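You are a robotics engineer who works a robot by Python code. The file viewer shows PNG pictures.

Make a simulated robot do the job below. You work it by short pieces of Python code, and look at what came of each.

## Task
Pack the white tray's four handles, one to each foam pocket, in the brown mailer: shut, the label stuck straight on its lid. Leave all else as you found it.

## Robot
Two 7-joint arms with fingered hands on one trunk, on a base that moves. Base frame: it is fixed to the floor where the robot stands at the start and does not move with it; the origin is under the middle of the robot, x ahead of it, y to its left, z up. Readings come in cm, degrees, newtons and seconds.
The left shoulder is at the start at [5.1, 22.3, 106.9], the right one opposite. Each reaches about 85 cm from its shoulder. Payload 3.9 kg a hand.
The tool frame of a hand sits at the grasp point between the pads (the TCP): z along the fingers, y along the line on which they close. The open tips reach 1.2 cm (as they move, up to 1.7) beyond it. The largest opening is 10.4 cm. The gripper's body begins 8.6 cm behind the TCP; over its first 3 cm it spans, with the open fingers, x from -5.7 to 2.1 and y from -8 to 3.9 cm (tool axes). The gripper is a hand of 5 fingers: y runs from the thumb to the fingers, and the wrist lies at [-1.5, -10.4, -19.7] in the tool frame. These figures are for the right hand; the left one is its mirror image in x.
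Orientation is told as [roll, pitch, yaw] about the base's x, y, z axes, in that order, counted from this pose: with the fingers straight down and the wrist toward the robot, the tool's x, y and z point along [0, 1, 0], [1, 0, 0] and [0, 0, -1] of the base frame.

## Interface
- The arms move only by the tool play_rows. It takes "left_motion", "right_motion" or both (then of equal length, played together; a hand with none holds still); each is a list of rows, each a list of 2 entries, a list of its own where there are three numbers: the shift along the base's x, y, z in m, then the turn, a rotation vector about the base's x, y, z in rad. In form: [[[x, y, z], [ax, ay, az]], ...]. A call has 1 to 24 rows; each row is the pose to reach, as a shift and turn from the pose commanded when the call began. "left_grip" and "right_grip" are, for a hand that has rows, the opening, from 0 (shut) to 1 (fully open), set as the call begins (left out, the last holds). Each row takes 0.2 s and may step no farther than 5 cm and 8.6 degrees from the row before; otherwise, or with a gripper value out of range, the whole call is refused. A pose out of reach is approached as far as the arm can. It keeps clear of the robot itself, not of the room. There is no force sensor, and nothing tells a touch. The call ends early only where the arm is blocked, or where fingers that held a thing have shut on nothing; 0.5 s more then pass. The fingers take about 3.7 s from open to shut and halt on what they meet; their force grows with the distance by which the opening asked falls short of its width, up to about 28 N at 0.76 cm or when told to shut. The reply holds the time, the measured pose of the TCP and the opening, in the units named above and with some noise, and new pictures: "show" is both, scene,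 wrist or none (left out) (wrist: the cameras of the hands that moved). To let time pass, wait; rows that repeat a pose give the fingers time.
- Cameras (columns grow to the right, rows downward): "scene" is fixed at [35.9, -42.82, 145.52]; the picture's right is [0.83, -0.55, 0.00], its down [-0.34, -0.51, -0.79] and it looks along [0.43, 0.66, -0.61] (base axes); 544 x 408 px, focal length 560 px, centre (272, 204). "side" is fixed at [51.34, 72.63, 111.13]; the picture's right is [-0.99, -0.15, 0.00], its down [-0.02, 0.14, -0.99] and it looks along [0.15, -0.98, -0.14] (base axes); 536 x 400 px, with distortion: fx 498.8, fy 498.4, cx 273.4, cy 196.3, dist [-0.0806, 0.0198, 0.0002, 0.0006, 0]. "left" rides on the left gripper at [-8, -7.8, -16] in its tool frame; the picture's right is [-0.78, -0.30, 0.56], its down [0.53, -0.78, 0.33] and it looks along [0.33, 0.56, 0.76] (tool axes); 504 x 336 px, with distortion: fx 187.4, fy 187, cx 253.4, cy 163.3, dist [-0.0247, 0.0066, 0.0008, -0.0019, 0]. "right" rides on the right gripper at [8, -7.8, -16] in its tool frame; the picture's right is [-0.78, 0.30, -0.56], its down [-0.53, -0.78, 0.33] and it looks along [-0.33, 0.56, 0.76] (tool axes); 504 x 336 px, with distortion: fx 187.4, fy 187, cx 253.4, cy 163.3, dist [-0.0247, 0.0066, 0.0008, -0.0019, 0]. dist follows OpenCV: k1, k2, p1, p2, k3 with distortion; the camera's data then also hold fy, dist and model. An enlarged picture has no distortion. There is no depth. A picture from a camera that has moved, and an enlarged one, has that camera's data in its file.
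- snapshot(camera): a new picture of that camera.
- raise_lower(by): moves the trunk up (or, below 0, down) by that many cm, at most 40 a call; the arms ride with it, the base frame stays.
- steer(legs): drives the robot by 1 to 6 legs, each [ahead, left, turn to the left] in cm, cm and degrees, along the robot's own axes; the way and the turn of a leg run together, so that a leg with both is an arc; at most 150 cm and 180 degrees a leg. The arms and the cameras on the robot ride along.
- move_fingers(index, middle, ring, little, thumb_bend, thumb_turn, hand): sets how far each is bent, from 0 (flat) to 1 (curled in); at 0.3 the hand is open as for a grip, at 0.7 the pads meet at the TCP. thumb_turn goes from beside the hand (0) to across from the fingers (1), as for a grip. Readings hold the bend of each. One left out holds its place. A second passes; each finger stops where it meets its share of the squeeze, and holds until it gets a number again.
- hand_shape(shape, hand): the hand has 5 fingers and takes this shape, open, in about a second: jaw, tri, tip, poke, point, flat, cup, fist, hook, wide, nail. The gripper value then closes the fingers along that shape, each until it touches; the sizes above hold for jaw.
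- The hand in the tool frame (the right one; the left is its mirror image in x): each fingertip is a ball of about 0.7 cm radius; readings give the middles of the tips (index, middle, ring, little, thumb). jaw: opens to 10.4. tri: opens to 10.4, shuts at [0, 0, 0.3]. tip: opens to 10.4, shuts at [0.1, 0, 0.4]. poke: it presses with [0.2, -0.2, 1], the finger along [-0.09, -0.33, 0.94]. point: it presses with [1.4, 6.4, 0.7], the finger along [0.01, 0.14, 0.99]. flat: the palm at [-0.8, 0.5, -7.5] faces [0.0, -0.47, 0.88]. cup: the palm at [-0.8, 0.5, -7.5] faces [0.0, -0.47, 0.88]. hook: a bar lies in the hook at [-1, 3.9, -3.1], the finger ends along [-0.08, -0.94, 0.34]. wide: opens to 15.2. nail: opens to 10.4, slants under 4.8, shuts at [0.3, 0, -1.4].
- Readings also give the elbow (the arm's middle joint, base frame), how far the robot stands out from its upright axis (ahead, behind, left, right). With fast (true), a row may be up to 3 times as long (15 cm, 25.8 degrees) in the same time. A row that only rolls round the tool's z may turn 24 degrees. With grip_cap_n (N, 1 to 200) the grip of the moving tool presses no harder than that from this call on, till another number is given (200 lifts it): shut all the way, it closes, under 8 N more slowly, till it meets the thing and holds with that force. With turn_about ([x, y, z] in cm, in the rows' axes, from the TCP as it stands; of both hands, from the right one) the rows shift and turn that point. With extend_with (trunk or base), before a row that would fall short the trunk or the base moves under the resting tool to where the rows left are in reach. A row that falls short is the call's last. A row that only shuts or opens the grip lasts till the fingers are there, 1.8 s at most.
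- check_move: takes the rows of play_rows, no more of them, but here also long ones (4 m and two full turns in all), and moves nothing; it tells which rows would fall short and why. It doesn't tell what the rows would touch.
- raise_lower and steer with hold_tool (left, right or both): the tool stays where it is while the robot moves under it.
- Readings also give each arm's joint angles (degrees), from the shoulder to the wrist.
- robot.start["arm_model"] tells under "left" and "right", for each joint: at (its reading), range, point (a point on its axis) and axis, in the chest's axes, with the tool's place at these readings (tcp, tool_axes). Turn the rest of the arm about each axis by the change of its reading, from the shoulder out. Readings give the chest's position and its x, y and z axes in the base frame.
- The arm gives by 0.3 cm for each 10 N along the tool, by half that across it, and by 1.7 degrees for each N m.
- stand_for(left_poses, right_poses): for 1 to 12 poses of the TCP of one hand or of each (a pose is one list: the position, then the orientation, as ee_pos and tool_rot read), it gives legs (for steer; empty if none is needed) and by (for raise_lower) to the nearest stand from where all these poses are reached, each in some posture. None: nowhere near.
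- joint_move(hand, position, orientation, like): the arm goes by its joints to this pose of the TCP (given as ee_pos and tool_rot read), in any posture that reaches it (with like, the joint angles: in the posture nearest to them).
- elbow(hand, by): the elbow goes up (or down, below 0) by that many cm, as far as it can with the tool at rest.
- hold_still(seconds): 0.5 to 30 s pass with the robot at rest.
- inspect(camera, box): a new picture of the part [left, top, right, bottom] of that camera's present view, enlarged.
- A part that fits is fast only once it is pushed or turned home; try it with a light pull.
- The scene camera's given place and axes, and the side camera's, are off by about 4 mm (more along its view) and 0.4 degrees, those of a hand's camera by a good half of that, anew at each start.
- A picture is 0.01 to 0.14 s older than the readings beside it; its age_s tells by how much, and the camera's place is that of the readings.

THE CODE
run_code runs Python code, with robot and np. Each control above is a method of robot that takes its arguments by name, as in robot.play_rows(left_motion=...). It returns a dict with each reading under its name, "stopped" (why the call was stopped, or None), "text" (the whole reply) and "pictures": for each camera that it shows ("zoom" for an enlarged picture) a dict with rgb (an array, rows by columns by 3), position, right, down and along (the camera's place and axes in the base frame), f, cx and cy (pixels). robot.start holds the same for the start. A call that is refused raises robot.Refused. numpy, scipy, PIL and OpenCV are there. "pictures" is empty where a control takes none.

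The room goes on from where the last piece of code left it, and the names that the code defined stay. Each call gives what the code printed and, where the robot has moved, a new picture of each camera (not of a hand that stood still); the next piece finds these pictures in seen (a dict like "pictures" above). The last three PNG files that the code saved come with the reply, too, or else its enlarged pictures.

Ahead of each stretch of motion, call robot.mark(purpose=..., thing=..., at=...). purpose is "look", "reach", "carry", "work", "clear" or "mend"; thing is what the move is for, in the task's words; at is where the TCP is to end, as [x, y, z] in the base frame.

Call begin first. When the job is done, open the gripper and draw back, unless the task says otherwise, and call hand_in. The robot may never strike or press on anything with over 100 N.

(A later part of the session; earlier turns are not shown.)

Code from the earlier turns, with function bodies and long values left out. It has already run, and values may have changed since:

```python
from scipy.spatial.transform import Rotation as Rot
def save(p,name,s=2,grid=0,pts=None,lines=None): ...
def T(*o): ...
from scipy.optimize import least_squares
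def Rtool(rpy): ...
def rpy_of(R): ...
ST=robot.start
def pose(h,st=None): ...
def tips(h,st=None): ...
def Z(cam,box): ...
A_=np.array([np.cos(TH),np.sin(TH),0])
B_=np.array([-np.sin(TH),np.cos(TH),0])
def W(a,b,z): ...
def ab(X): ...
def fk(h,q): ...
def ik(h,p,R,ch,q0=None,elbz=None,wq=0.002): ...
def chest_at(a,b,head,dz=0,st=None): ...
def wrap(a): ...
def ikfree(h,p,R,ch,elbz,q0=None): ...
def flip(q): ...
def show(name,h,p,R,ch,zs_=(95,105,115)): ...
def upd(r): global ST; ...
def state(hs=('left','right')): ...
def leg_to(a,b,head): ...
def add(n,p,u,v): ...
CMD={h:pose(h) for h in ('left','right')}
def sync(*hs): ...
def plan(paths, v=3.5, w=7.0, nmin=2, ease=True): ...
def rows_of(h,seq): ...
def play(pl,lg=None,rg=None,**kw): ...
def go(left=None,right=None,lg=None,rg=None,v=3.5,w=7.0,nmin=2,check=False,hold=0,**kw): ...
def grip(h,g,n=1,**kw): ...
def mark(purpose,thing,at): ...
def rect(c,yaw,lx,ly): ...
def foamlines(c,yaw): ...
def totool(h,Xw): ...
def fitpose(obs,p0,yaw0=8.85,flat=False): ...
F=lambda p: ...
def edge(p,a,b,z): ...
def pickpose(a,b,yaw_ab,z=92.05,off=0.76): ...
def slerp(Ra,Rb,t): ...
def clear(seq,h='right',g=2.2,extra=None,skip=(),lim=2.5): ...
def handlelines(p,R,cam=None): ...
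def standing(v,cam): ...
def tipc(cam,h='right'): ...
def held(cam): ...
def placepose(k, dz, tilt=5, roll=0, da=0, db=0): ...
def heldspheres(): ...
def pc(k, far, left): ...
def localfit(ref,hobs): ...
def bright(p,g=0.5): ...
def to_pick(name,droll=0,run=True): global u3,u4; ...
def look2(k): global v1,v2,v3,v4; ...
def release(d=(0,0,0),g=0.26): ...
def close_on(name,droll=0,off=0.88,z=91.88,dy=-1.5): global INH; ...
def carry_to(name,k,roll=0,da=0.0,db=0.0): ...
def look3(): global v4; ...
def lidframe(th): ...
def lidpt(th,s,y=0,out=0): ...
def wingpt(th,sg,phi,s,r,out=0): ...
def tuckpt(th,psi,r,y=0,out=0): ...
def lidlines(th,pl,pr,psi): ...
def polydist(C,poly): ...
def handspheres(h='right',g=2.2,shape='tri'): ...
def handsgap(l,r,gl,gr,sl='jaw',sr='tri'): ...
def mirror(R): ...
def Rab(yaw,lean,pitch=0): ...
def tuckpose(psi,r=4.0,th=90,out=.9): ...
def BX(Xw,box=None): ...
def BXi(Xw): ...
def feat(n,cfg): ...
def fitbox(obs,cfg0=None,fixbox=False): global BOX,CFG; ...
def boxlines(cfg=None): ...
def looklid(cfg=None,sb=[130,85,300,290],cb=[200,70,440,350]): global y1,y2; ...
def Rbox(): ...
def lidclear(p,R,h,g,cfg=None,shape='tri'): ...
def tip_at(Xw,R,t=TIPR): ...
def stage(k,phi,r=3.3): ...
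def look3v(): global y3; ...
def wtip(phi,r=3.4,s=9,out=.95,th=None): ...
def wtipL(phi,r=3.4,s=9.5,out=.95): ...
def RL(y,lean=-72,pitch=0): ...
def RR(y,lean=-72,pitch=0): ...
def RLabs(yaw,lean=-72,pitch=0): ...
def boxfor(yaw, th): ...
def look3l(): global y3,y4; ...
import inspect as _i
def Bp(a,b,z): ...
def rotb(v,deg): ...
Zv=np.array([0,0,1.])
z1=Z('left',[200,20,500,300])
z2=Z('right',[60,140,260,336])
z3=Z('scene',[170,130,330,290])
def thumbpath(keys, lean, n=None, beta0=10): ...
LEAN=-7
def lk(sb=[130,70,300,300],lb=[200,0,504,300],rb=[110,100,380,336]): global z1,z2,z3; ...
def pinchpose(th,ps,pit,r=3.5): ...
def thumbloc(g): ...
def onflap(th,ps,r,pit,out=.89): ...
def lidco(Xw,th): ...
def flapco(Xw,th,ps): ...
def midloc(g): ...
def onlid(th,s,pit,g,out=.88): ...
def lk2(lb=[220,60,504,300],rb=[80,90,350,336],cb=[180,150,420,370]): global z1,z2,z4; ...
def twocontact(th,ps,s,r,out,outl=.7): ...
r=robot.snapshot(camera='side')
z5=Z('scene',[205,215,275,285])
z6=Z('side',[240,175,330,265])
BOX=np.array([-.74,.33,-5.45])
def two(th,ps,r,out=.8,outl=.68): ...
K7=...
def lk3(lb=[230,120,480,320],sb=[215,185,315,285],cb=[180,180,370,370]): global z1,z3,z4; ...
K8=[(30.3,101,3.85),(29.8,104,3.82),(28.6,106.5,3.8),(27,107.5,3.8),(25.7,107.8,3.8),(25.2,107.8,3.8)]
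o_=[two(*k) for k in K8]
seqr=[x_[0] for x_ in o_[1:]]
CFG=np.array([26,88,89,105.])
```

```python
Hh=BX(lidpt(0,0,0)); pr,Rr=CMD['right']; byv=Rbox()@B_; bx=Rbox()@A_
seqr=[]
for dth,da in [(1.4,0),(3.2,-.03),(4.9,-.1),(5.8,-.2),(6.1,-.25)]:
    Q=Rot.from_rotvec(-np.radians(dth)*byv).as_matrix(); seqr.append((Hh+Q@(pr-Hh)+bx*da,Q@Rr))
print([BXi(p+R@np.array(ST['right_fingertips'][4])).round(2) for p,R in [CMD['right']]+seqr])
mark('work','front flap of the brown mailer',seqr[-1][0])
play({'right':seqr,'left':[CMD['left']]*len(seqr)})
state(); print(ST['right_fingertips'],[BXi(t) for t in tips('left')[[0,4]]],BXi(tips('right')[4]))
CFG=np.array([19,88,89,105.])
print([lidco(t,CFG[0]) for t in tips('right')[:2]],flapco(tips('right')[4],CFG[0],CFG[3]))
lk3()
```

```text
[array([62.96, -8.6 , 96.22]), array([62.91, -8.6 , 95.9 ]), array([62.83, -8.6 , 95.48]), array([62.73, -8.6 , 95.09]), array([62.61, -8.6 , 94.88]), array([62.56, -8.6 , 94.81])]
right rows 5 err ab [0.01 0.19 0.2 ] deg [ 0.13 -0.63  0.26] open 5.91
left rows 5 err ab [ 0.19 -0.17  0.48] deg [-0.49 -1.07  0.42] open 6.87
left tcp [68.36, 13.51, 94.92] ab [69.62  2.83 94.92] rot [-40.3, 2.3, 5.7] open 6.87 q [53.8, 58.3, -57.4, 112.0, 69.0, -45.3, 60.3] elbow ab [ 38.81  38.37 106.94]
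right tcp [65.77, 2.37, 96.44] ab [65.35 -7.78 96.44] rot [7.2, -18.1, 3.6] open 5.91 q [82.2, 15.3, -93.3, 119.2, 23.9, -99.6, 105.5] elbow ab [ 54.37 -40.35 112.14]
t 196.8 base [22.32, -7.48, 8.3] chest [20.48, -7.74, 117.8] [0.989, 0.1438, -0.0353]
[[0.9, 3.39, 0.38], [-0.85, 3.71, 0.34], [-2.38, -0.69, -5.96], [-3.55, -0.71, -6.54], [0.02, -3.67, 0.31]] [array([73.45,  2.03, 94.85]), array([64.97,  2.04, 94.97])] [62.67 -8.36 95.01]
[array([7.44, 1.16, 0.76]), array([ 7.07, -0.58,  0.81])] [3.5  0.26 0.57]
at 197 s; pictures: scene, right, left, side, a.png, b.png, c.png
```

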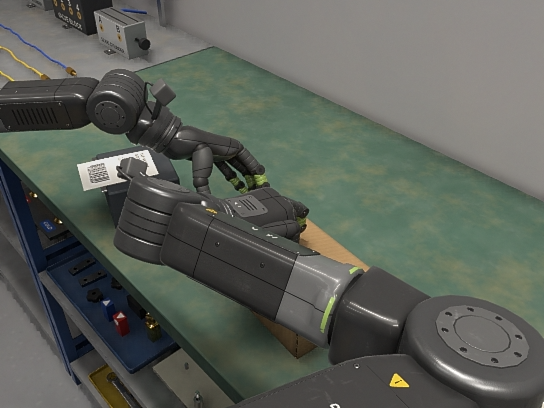

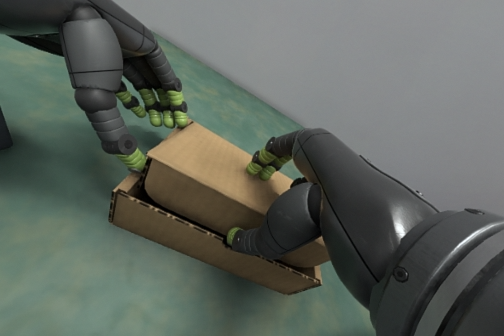

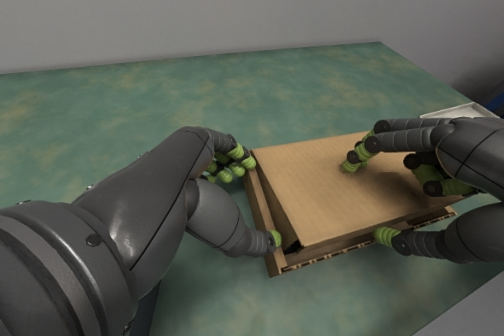

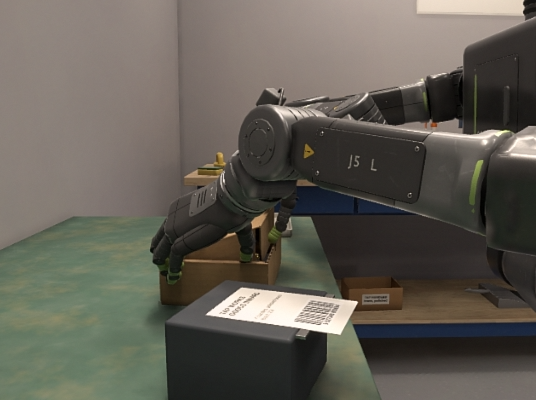

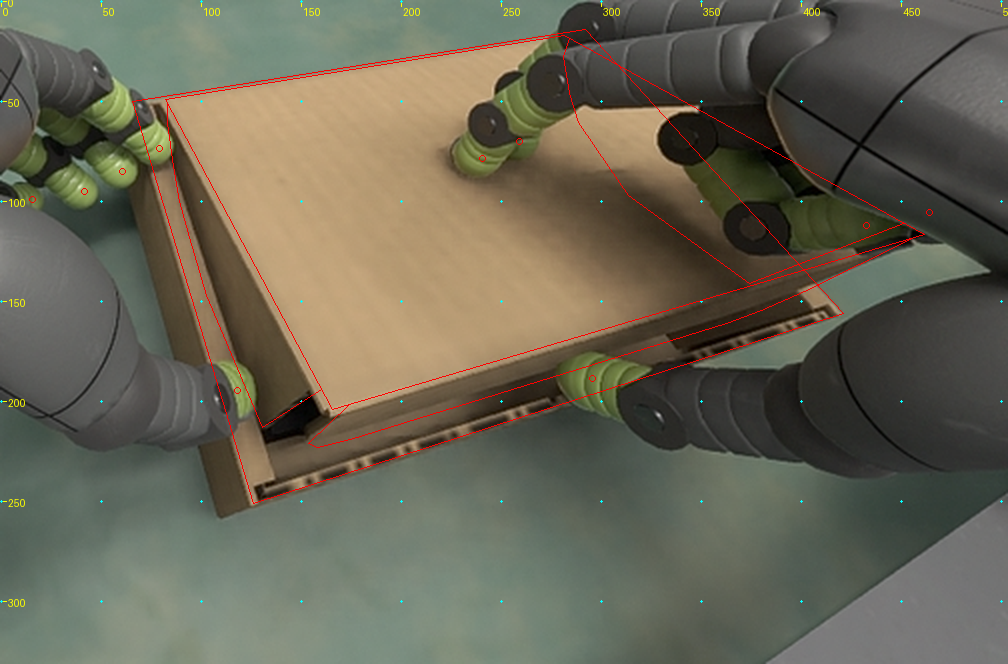

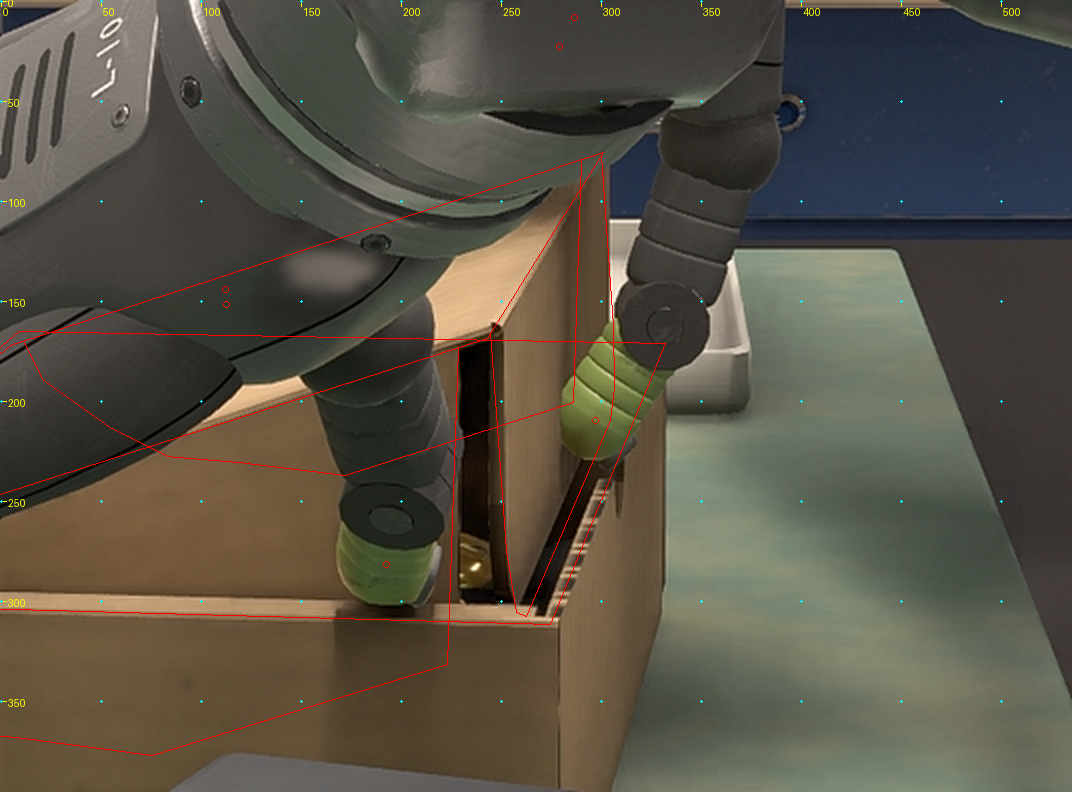

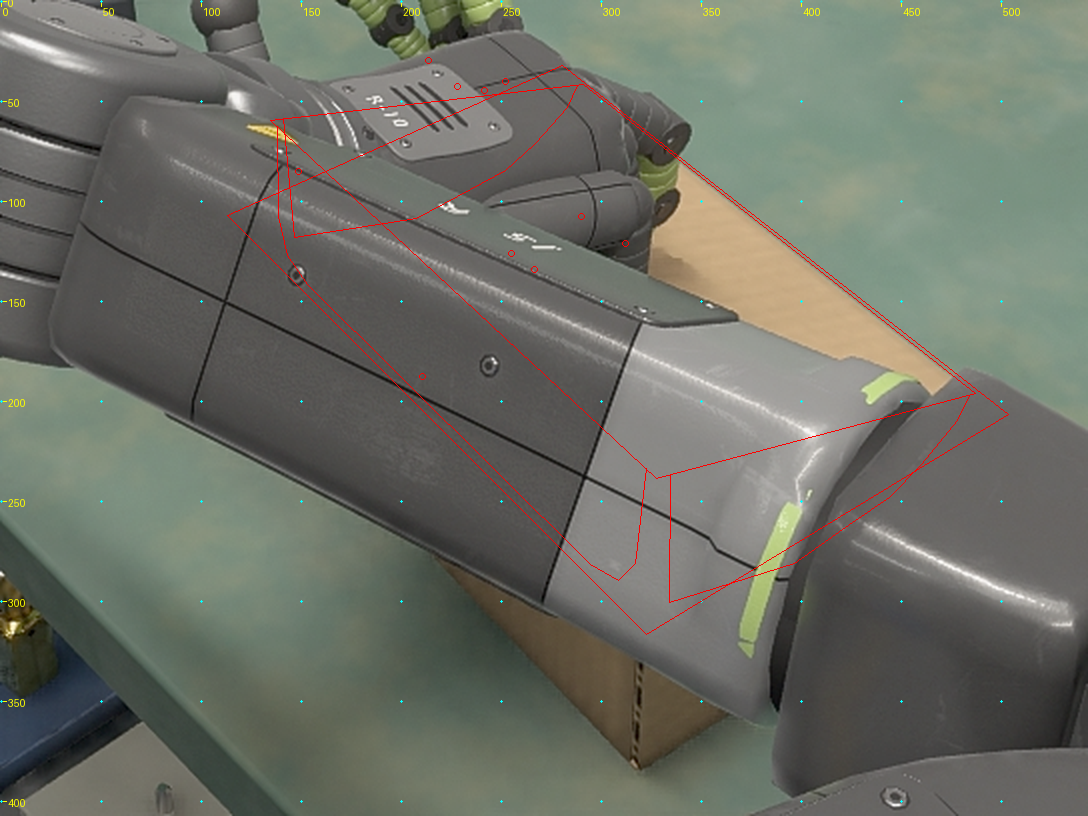

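```python
K9=[(18.3,7.1,16.3,6.5,.7),(17.3,7.15,14.3,7.05,.7),(16,7.2,12.3,7.6,.7),(14,7.2,11,7.8,.7),(11.3,7.2,10,7.8,.7),(8.3,7.15,9,7.8,.7),(5.3,7.1,8,7.8,.7),(2.6,7.1,8,7.8,.7),(.5,7.05,8,7.8,.7),(-1,7.05,8,7.8,.7),(-1.6,7.05,8,7.8,.7)]
seqr=[onlid(*k) for k in K9]
print(ab(CMD['right'][0]))
for k,(p,R) in zip(K9,seqr): print(ab(p).round(2),BXi(p+R@thumbloc(k[3])).round(2),round(handsgap(CMD['left'],(p,R),7,7),1))
mark('work','lid of the brown mailer',seqr[-1][0])
play({'right':seqr,'left':[CMD['left']]*len(seqr)},rg=7.8/10.4)
state(); print(ST['right_fingertips'],[BXi(t) for t in tips('left')[[0,4]]],[BXi(t) for t in tips('right')[[0,1,4]]])
CFG=np.array([0,88,89,90.])
lk3(sb=[190,205,300,305])
```

```text
[65.34 -7.97 96.24]
[64.97 -7.99 96.29] [61.88 -8.63 94.86] 8.3
[64.62 -7.96 96.27] [61.22 -8.63 94.91] 8.1
[64.21 -7.92 96.22] [60.51 -8.63 94.95] 8.0
[64.01 -7.9  96.06] [60.19 -8.63 94.87] 7.9
[63.9  -7.89 95.82] [60.05 -8.63 94.71] 7.8
[63.84 -7.88 95.53] [59.98 -8.63 94.5 ] 7.6
[63.81 -7.88 95.23] [59.93 -8.63 94.29] 7.5
[63.75 -7.88 94.9 ] [59.87 -8.63 93.95] 7.6
[63.77 -7.88 94.64] [59.89 -8.63 93.69] 7.6
[63.75 -7.88 94.46] [59.87 -8.63 93.51] 7.6
[63.75 -7.87 94.38] [59.86 -8.63 93.44] 7.7
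right rows 11 err ab [0.14 0.16 0.21] deg [-0.28 -0.88 -0.13] open 7.9
left rows 11 err ab [ 0.18 -0.13  0.48] deg [-0.47 -0.77  0.22] open 7.25
left tcp [68.35, 13.55, 94.92] ab [69.62  2.87 94.92] rot [-40.3, 2.6, 5.5] open 7.25 q [53.9, 58.3, -57.5, 111.9, 69.5, -45.4, 59.9] elbow ab [ 39.03  38.3  107.28]
right tcp [64.31, 2.21, 94.59] ab [63.88 -7.71 94.59] rot [6.8, -8.9, 3.3] open 7.9 q [79.8, 15.6, -89.5, 117.6, 31.9, -98.6, 103.5] elbow ab [ 54.26 -40.43 111.04]
t 199.5 base [22.32, -7.48, 8.3] chest [20.52, -7.73, 117.8] [0.989, 0.1438, -0.0357]
[[0.96, 4.64, 0.37], [-0.92, 4.42, 0.4], [-2.44, -0.71, -5.53], [-3.74, -0.88, -6.15], [0.03, -4.75, 0.23]] [array([73.44,  2.05, 94.82]), array([65.12,  2.2 , 94.88])] [array([69.22, -7.5 , 95.06]), array([69.04, -9.36, 94.77]), array([59.94, -8.42, 93.63])]
at 200 s; pictures: scene, right, left, side, a.png, b.png, c.png
```

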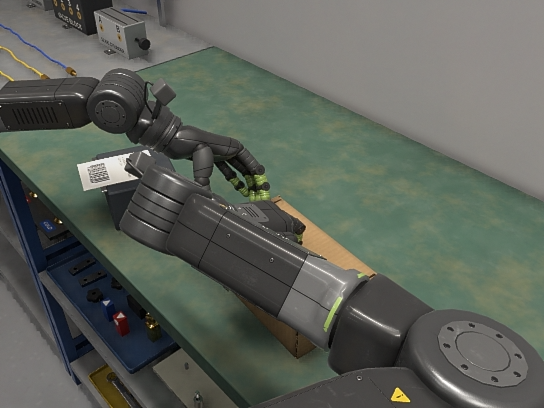

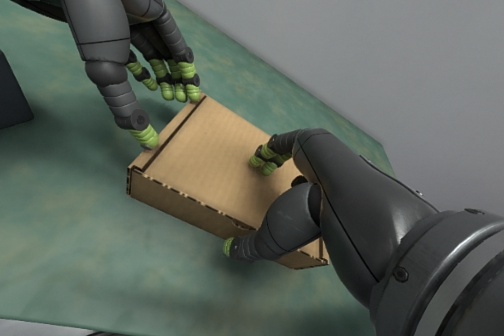

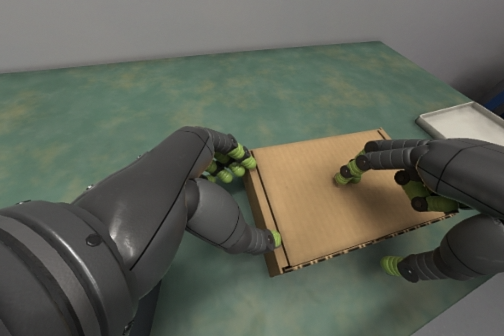

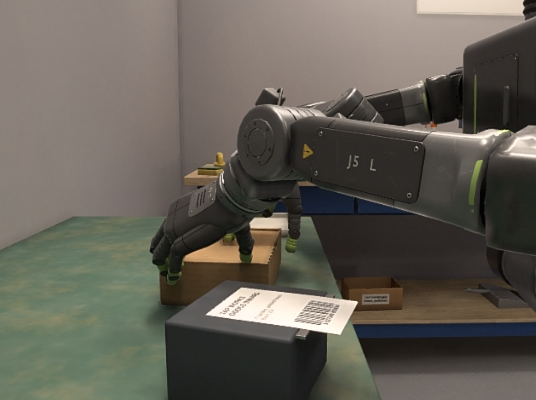

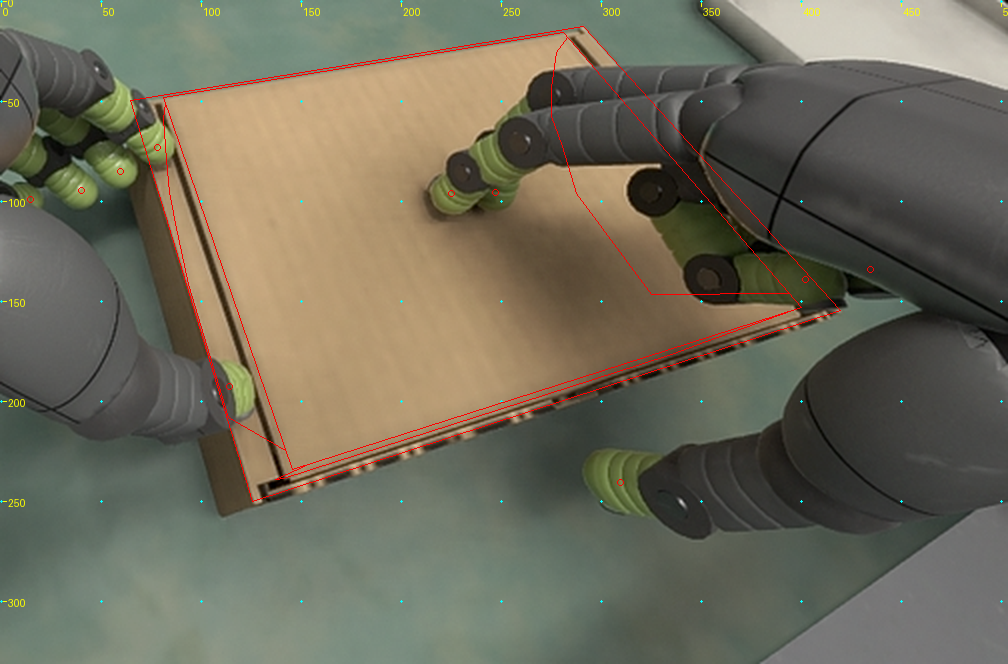

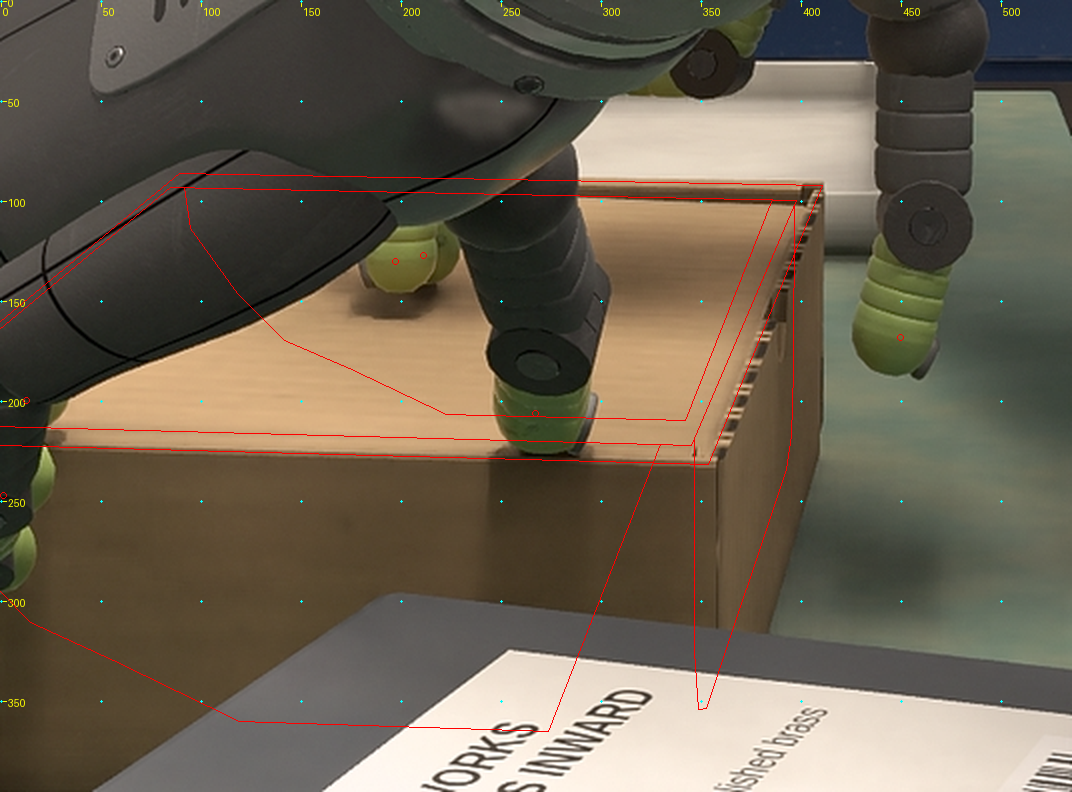

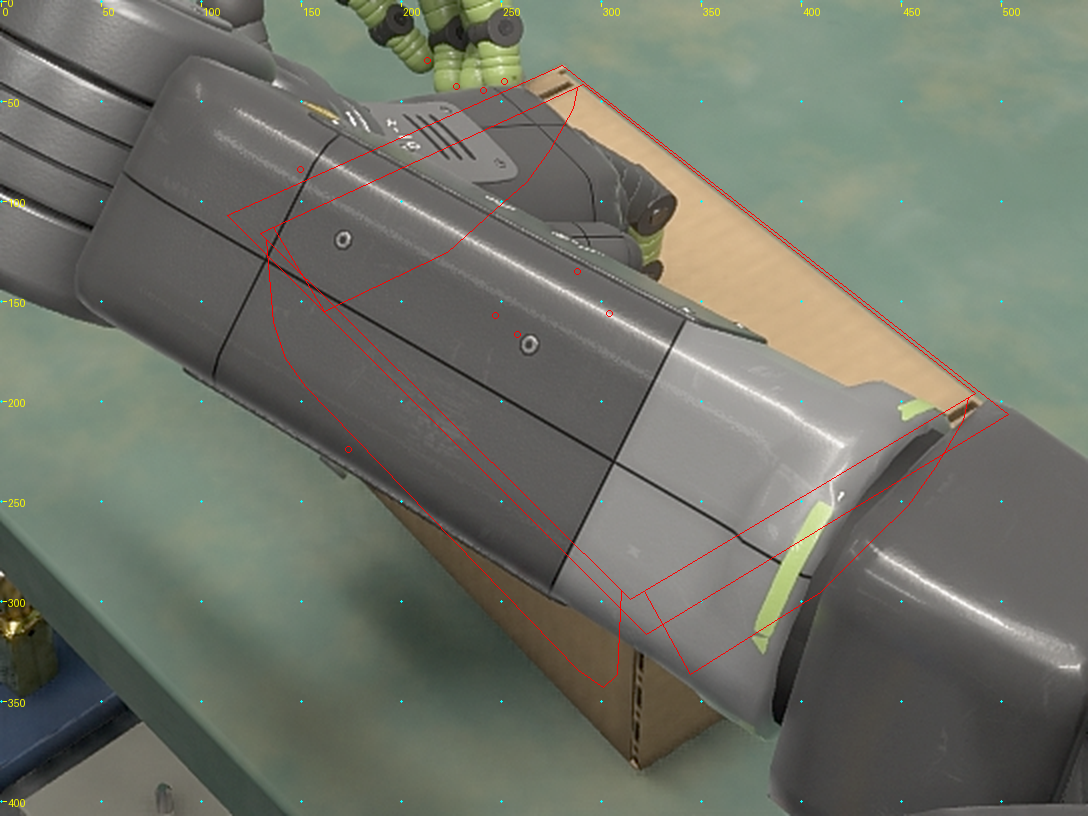

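```python
z5=Z('side',[195,270,365,360]); save(z5,'a.png',2,50)
z6=Z('scene',[65,135,165,215]); save(z6,'b.png',2,50)
LN=np.array([55.47,24.47,95.6]); LY=-19.7
def RLyp(yaw,pit,lean=0): return RLabs(0,0,0).dot(np.eye(3)) if False else Rot.from_euler('z',yaw+8.85,degrees=True).as_matrix()@Rtool([0,-pit,0])@Rot.from_euler('y',lean,degrees=True).as_matrix()
uL=np.array([np.cos(np.radians(LY)),np.sin(np.radians(LY)),0])
PICK=(W(*(LN+.7*uL)),RLyp(LY,90)); PRE=(W(*(LN-5*uL)),RLyp(LY,90))
PLACE=(Bp(64.6,-8.62,97),RLyp(BOX[2],75))
PRESS=(Bp(72,-8.62,95),RR(0,-20,20))
print(PICK[1].round(2),rpy_of(PICK[1]),rpy_of(PLACE[1]))
def P6(x): return [float(v) for v in list(x[0])+list(rpy_of(x[1]))]
r=robot.stand_for(left_poses=[P6(PICK),P6(PRE),P6(PLACE)],right_poses=[P6(PRESS)]); print(r['text'])
for a_,b_,dz in [(21,-11,0),(8,-8,0),(8,-8,-10),(3,-5,-10),(3,-5,-15),(8,0,-10)]:
    ch=chest_at(a_,b_,8.3,dz); print('stand',a_,b_,dz)
    for n,(h,x_) in dict(pre=('left',PRE),pick=('left',PICK),place=('left',PLACE),press=('right',PRESS)).items():
        for ez in ((100+dz,) if h=='left' else (112+dz,)):
            q,e,pts=ikfree(h,*x_,ch,ez,q0=ST[h+'_joint angles']); print('  ',n,q.round(0),round(e,2),'elb',ab(pts[3]).round(0),'wr',ab(pts[5]).round(0))
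```

```text
solution.py:74: UserWarning: Gimbal lock detected. Setting third angle to zero since it is not possible to uniquely determine all angles.
[[ 0.19  0.    0.98]
 [ 0.98 -0.   -0.19]
 [ 0.    1.   -0.  ]] [-10.85 -90.     0.  ] [ -0.  -75.    3.4]
code107:11: UserWarning: Gimbal lock detected. Setting third angle to zero since it is not possible to uniquely determine all angles.
  r=robot.stand_for(left_poses=[P6(PICK),P6(PRE),P6(PLACE)],right_poses=[P6(PRESS)]); print(r['text'])
legs: []
by: 0.0
stand 21 -11 0
   pre [ -47.   41.   15.  107. -154.  -66. -161.] 0.0 elb [  6.  33. 100.] wr [33. 34. 85.]
   pick [ -36.   50.    2.  105. -143.  -64. -173.] 0.0 elb [ 12.  37. 100.] wr [38. 32. 85.]
   place [  57.   28. -110.  119.  -66. -101.   99.] 0.0 elb [ 47.  25. 100.] wr [42. -4. 92.]
   press [ 82.  24. -97. 114.  16. -76. 111.] 0.0 elb [ 53. -45. 112.] wr [ 55. -15. 108.]
stand 8 -8 0
   pre [-14.  58. -20.  98.  50.  64.  -0.] 0.0 elb [  7.  42. 100.] wr [33. 34. 85.]
   pick [  6.  59. -39.  92.  58.  64.  -5.] 0.0 elb [ 13.  42. 100.] wr [38. 32. 85.]
   place [ 58.  22. -95.  96. -59. -82. 108.] 0.0 elb [ 36.  24. 100.] wr [42. -4. 92.]
   press [ 81.  23. -92.  88.  23. -54.  97.] 0.0 elb [ 40. -41. 112.] wr [ 55. -15. 108.]
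stand 8 -8 -10
   pre [ -25.   54.    7.  114. -133.  -44. -175.] 0.0 elb [ 4. 41. 90.] wr [33. 34. 85.]
   pick [  -7.   58.  -11.  108. -124.  -44.  177.] 0.0 elb [10. 42. 90.] wr [38. 32. 85.]
   place [ 56.  23. -79. 108. -53. -74.  90.] 0.0 elb [36. 25. 90.] wr [42. -4. 92.]
   press [ 80.  22. -72.  90.  31. -66.  79.] 0.0 elb [ 40. -41. 102.] wr [ 55. -15. 108.]
stand 3 -5 -10
   pre [  -7.   58.  -12.  110. -122.  -44.  174.] 0.0 elb [ 5. 45. 90.] wr [33. 34. 85.]
   pick [ 13.  58. -30. 102.  64.  45. -10.] 0.0 elb [11. 44. 90.] wr [38. 32. 85.]
   place [ 58.  16. -75.  94. -54. -67.  93.] 0.0 elb [32. 24. 90.] wr [42. -4. 92.]
   press [ 80.  21. -70.  79.  34. -58.  70.] 0.0 elb [ 35. -38. 102.] wr [ 55. -15. 108.]
stand 3 -5 -15
   pre [  -8.   58.   -3.  116. -119.  -35.  173.] 0.0 elb [ 4. 45. 85.] wr [33. 34. 85.]
   pick [  11.   57.  -20.  108. -113.  -35.  168.] 0.0 elb [10. 44. 85.] wr [38. 32. 85.]
   place [ 57.  14. -67.  98. -50. -64.  83.] 0.0 elb [32. 23. 85.] wr [42. -4. 92.]
   press [ 80.  18. -59.  78.  34. -65.  61.] 0.0 elb [ 36. -36.  97.] wr [ 55. -15. 108.]
stand 8 0 -10
   pre [ -15.   58.  -13.  122. -117.  -46.  160.] 0.0 elb [ 7. 50. 90.] wr [33. 34. 85.]
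   pick [   7.   59.  -32.  115. -109.  -47.  154.] 0.0 elb [14. 50. 90.] wr [38. 32. 85.]
   place [ 59.  10. -82.  97. -54. -77.  89.] 0.0 elb [38. 26. 90.] wr [42. -4. 92.]
   press [ 79.  34. -71.  95.  35. -61.  74.] 0.0 elb [ 37. -39. 102.] wr [ 55. -15. 108.]
at 200 s; pictures: scene, side, a.png, b.png
```

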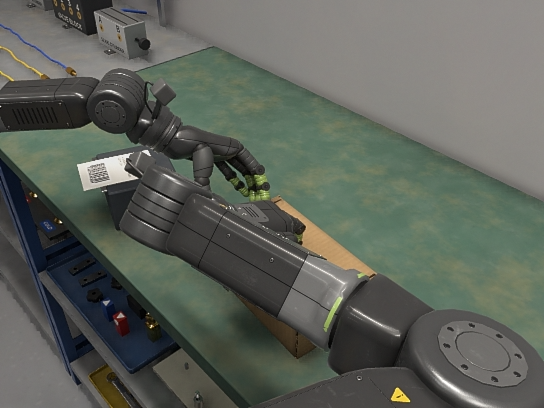

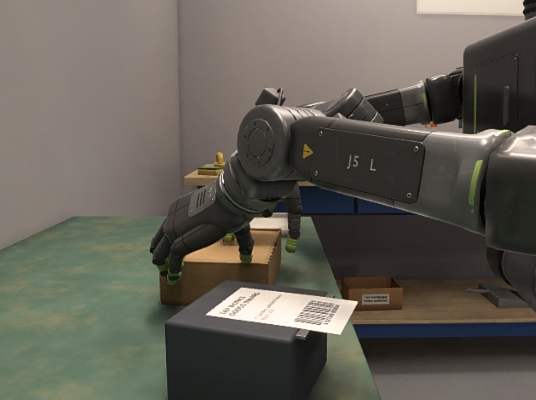

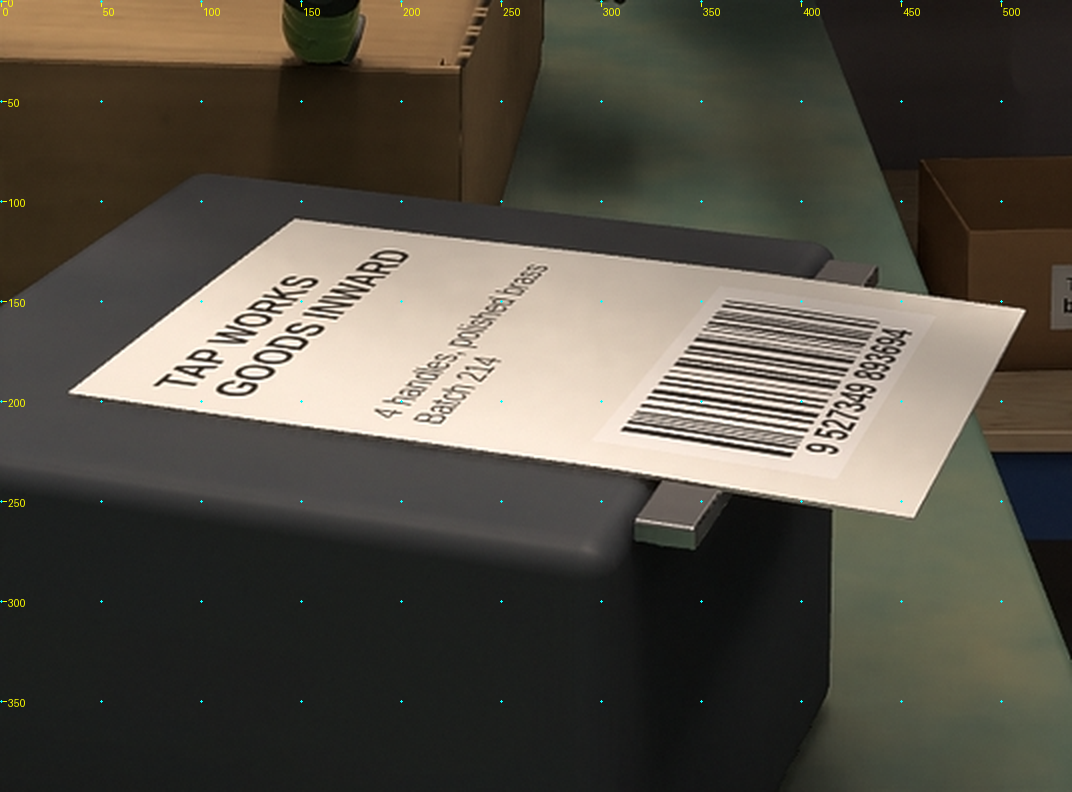

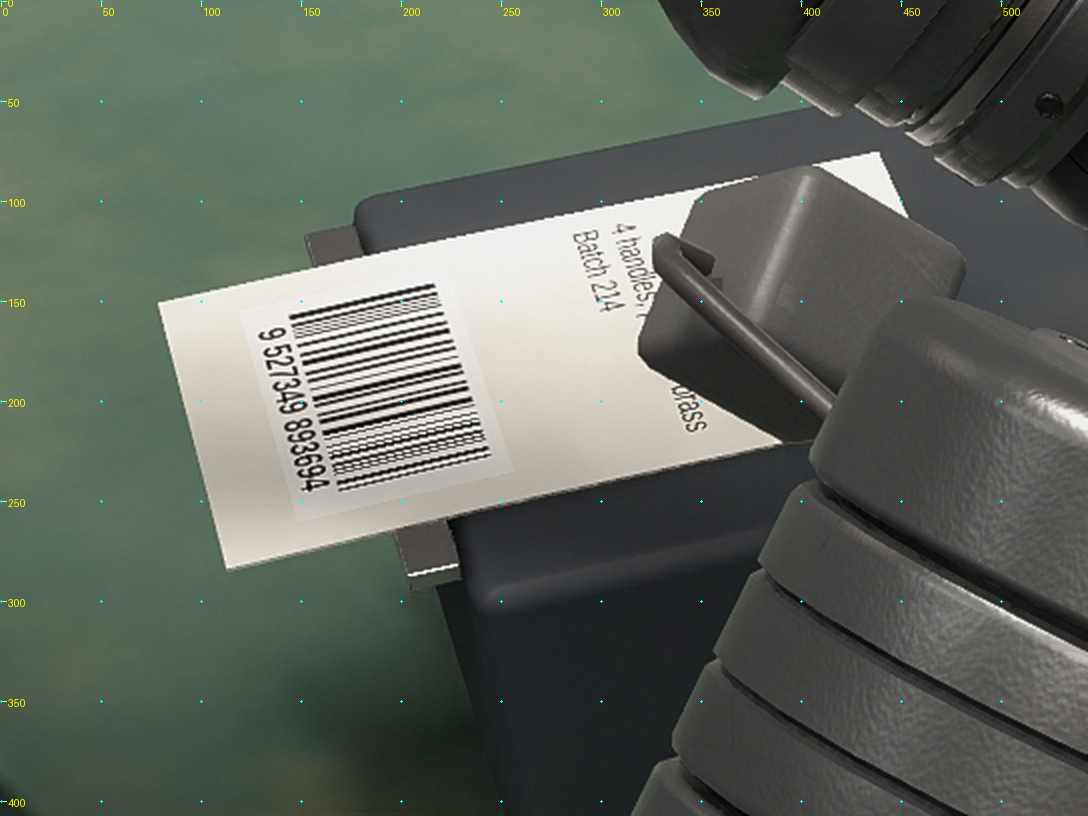

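```python
Lc=[T((z5,69,391),(z6,879,152)),T((z5,1026,310),(z6,226,570)),T((z5,914,517),(z6,158,304))]
print([ab(c) if np.ndim(c)==1 and len(c)==3 else c for c in Lc])
PRESS=(Bp(74.2,-8.62,95.5),RR(40,-10,25))
for a_,b_,hd,dz in [(7,0,3,0),(5,3,0,0),(5,3,0,-10),(3,4,-3,0),(8,6,-3,0)]:
    ch=chest_at(a_,b_,hd,dz); print('stand',a_,b_,hd,dz)
    for n,(h,x_) in dict(pre=('left',PRE),pick=('left',PICK),place=('left',PLACE),press=('right',PRESS)).items():
        for ez in ((92+dz,101+dz) if h=='left' else (110+dz,)):
            q,e,pts=ikfree(h,*x_,ch,ez,q0=[30,40,-50,100,-90,-60,130] if h=='left' else ST[h+'_joint angles']); print('  ',n,q.round(0),round(e,2),'elb',ab(pts[3]).round(0),'wr',ab(pts[5]).round(0))
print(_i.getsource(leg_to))
```

```text
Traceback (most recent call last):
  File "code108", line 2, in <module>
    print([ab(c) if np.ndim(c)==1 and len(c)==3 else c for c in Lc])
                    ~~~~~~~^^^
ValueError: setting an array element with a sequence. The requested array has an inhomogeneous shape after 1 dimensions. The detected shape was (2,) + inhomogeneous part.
at 200 s; pictures: none, as the robot has not moved
```

```python
print([(ab(c[0]),c[1]) for c in Lc])
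PRESS=(Bp(74.2,-8.62,95.5),RR(40,-10,25))
for a_,b_,hd,dz in [(7,0,3,0),(5,3,0,0),(5,3,0,-10),(3,4,-3,0),(8,6,-3,0)]:
    ch=chest_at(a_,b_,hd,dz); print('stand',a_,b_,hd,dz)
    for n,(h,x_) in dict(pre=('left',PRE),pick=('left',PICK),place=('left',PLACE),press=('right',PRESS)).items():
        for ez in ((92+dz,101+dz) if h=='left' else (110+dz,)):
            q,e,pts=ikfree(h,*x_,ch,ez,q0=[30,40,-50,100,-90,-60,130] if h=='left' else ST[h+'_joint angles']); print('  ',n,q.round(0),round(e,2),'elb',ab(pts[3]).round(0),'wr',ab(pts[5]).round(0))
```

```text
[(array([67.43, 24.15, 95.69]), [0.02, 0.02]), (array([54.19, 20.9 , 95.62]), [0.02, 0.02]), (array([56.74, 28.02, 95.63]), [0.0, 0.0])]
stand 7 0 3 0
   pre [ -22.   34.   -0.  107. -154.  -47. -174.] 0.0 elb [ 4. 41. 92.] wr [33. 34. 85.]
   pre [ -10.   61.  -34.  107. -118.  -69.  160.] 0.0 elb [ 12.  50. 101.] wr [33. 34. 85.]
   pick [  -9.   39.  -12.  100. -143.  -47.  177.] 0.0 elb [10. 42. 92.] wr [38. 32. 85.]
   pick [  13.   61.  -54.  100. -110.  -70.  157.] 0.0 elb [ 19.  49. 101.] wr [38. 32. 85.]
   place [ 39.  10. -69.  88. -75. -67.  96.] 0.0 elb [32. 24. 92.] wr [42. -4. 92.]
   place [ 61.  13. -99.  88. -53. -89. 107.] 0.0 elb [ 39.  25. 101.] wr [42. -4. 92.]
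   press [ 77.  22. -76.  70.  62. -37.   7.] 0.0 elb [ 36. -36. 110.] wr [ 60. -18. 111.]
stand 5 3 0 0
   pre [ -20.   35.   -4.  107. -147.  -47.  177.] 0.0 elb [ 5. 44. 92.] wr [33. 34. 85.]
   pre [  -4.   62.  -41.  107. -113.  -71.  153.] 0.0 elb [ 15.  53. 101.] wr [33. 34. 85.]
   pick [  -7.   39.  -16.  100. -136.  -48.  169.] 0.0 elb [11. 45. 92.] wr [38. 32. 85.]
   pick [  18.   61.  -60.  100. -106.  -72.  152.] 0.0 elb [ 20.  51. 101.] wr [38. 32. 85.]
   place [ 39.   7. -65.  82. -77. -65.  97.] 0.0 elb [31. 24. 92.] wr [42. -4. 92.]
   place [ 62.  11. -97.  82. -52. -87. 108.] 0.0 elb [ 39.  24. 101.] wr [42. -4. 92.]
   press [ 77.  17. -73.  58.  72. -37.  -9.] 0.0 elb [ 33. -32. 110.] wr [ 60. -18. 111.]
stand 5 3 0 -10
   pre [ -22.   34.    8.  124. -143.  -28.  176.] 0.0 elb [ 4. 44. 82.] wr [33. 34. 85.]
   pre [ -22.   59.   -8.  124. -110.  -50.  151.] 0.0 elb [10. 53. 91.] wr [33. 34. 85.]
   pick [  -9.   38.   -3.  117. -130.  -29.  164.] 0.0 elb [11. 45. 82.] wr [38. 32. 85.]
   pick [   1.   61.  -27.  117. -102.  -52.  147.] 0.0 elb [16. 52. 91.] wr [38. 32. 85.]
   place [ 38.   3. -52.  94. -70. -57.  77.] 0.0 elb [31. 22. 82.] wr [42. -4. 92.]
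   place [ 60.  13. -80.  94. -52. -80.  90.] 0.0 elb [39. 26. 91.] wr [42. -4. 92.]
   press [ 76.  11. -47.  60.  58. -57. -13.] 0.0 elb [ 34. -29. 100.] wr [ 60. -18. 111.]
stand 3 4 -3 0
   pre [ -20.   35.   -4.  107. -144.  -47.  174.] 0.0 elb [ 5. 45. 92.] wr [33. 34. 85.]
   pre [  -4.   62.  -40.  107. -111.  -72.  152.] 0.0 elb [ 15.  53. 101.] wr [33. 34. 85.]
   pick [  -7.   39.  -15.   99. -134.  -48.  167.] 0.0 elb [12. 46. 92.] wr [38. 32. 85.]
   pick [  17.   61.  -58.   99. -104.  -72.  152.] 0.0 elb [ 21.  51. 101.] wr [38. 32. 85.]
   place [ 39.   7. -61.  79. -79. -63.  98.] 0.0 elb [30. 23. 92.] wr [42. -4. 92.]
   place [ 61.  12. -95.  79. -52. -86. 109.] 0.0 elb [ 38.  24. 101.] wr [42. -4. 92.]
   press [ 77.   7. -66.  43.  78. -38. -25.] 0.0 elb [ 31. -27. 110.] wr [ 60. -18. 111.]
stand 8 6 -3 0
   pre [ -28.   30.   -1.  114. -150.  -47.  173.] 0.0 elb [ 6. 46. 92.] wr [33. 34. 85.]
   pre [ -11.   62.  -40.  114. -114.  -75.  146.] 0.0 elb [ 18.  55. 101.] wr [33. 34. 85.]
   pick [ -15.   38.  -14.  108. -135.  -49.  162.] 0.0 elb [13. 48. 92.] wr [38. 32. 85.]
   pick [  12.   62.  -59.  108. -105.  -76.  144.] 0.0 elb [ 24.  54. 101.] wr [38. 32. 85.]
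   place [ 39.   7. -69.  84. -75. -72.  94.] 0.0 elb [35. 25. 92.] wr [42. -4. 92.]
   place [  62.    9. -100.   84.  -51.  -94.  105.] 0.0 elb [ 43.  25. 101.] wr [42. -4. 92.]
   press [ 77.  20. -75.  65.  73. -36.  -8.] 0.0 elb [ 33. -32. 110.] wr [ 60. -18. 111.]
at 200 s; pictures: none, as the robot has not moved
```

```python
pr,Rr=CMD['right']; pl_,Rl_=CMD['left']
RW=(W(70,-27,104),Rab(30,-10,20)); LW=(W(68,4.5,102),RLyp(-10,15,0)); 
LW=(LW[0],slerp(Rl_,RLyp(LY+8.3,90),.25))
wr=[(pr+Zv*1.2,Rr),(pr+W(.8,-3,5),slerp(Rr,RW[1],.2)),RW]
wl=[(pl_+W(0,.1,1.3),Rl_),(pl_+W(-.2,.6,3.2),slerp(Rl_,LW[1],.15)),LW]
pl=go(left=wl,right=wr,v=2.8,w=6,check=True)
print(clear(pl['left'][2:],'left',7,lim=4),min(handsgap(l,r,7,7.8) for l,r in zip(pl['left'],pl['right'])))
mark('clear','brown mailer',RW[0])
play(pl); state()
y1=Z('side',[145,205,305,320]); save(y1,'a.png',2,50,lines=boxlines()[::4])
y2=Z('scene',[185,180,400,370]); save(y2,'b.png',2,50,lines=boxlines()[::4])
```

```text
11 rows; every row is in reach
left fingertips at the last pose, as now bent (base frame): [[70.7, 15.0, 103.3], [70.7, 16.4, 102.4], [70.6, 18.0, 101.9], [70.3, 19.8, 102.0], [62.9, 13.9, 100.2]]
right fingertips at the last pose, as now bent (base frame): [[76.2, -12.1, 105.0], [77.2, -13.6, 105.0], [73.2, -19.1, 109.0], [73.7, -20.3, 109.7], [70.0, -18.5, 102.3]]
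{'front': (3.38, 0, [-0.0, -4.3, 0.3]), 'wallL': (2.25, 0, [0.9, 4.3, 0.4]), 'printer': (3.87, 0, [4.5, 2.2, -4.7])} 7.744917186423725
left rows 11 err ab [ 0.15  0.08 -0.19] deg [0.12 0.08 0.5 ] open 6.87
right rows 11 err ab [ 0.03  0.31 -0.04] deg [ 0.5  -0.24  0.28] open 7.93
left tcp [66.63, 15.01, 101.81] ab [ 68.15   4.58 101.81] rot [-34.3, -19.5, 11.2] open 6.87 q [49.9, 66.3, -52.1, 130.6, 35.7, -45.3, 81.6] elbow ab [ 35.19  40.57 108.56]
right tcp [73.3, -15.6, 103.96] ab [ 70.03 -26.69 103.96] rot [0.0, -17.7, 40.6] open 7.93 q [89.6, 61.6, -83.3, 121.0, 61.0, -47.3, 38.2] elbow ab [ 39.7  -61.05 117.33]
t 203.0 base [22.32, -7.48, 8.3] chest [20.63, -7.8, 117.81] [0.9889, 0.1438, -0.0374]
at 203 s; pictures: scene, right, left, side, a.png, b.png
```

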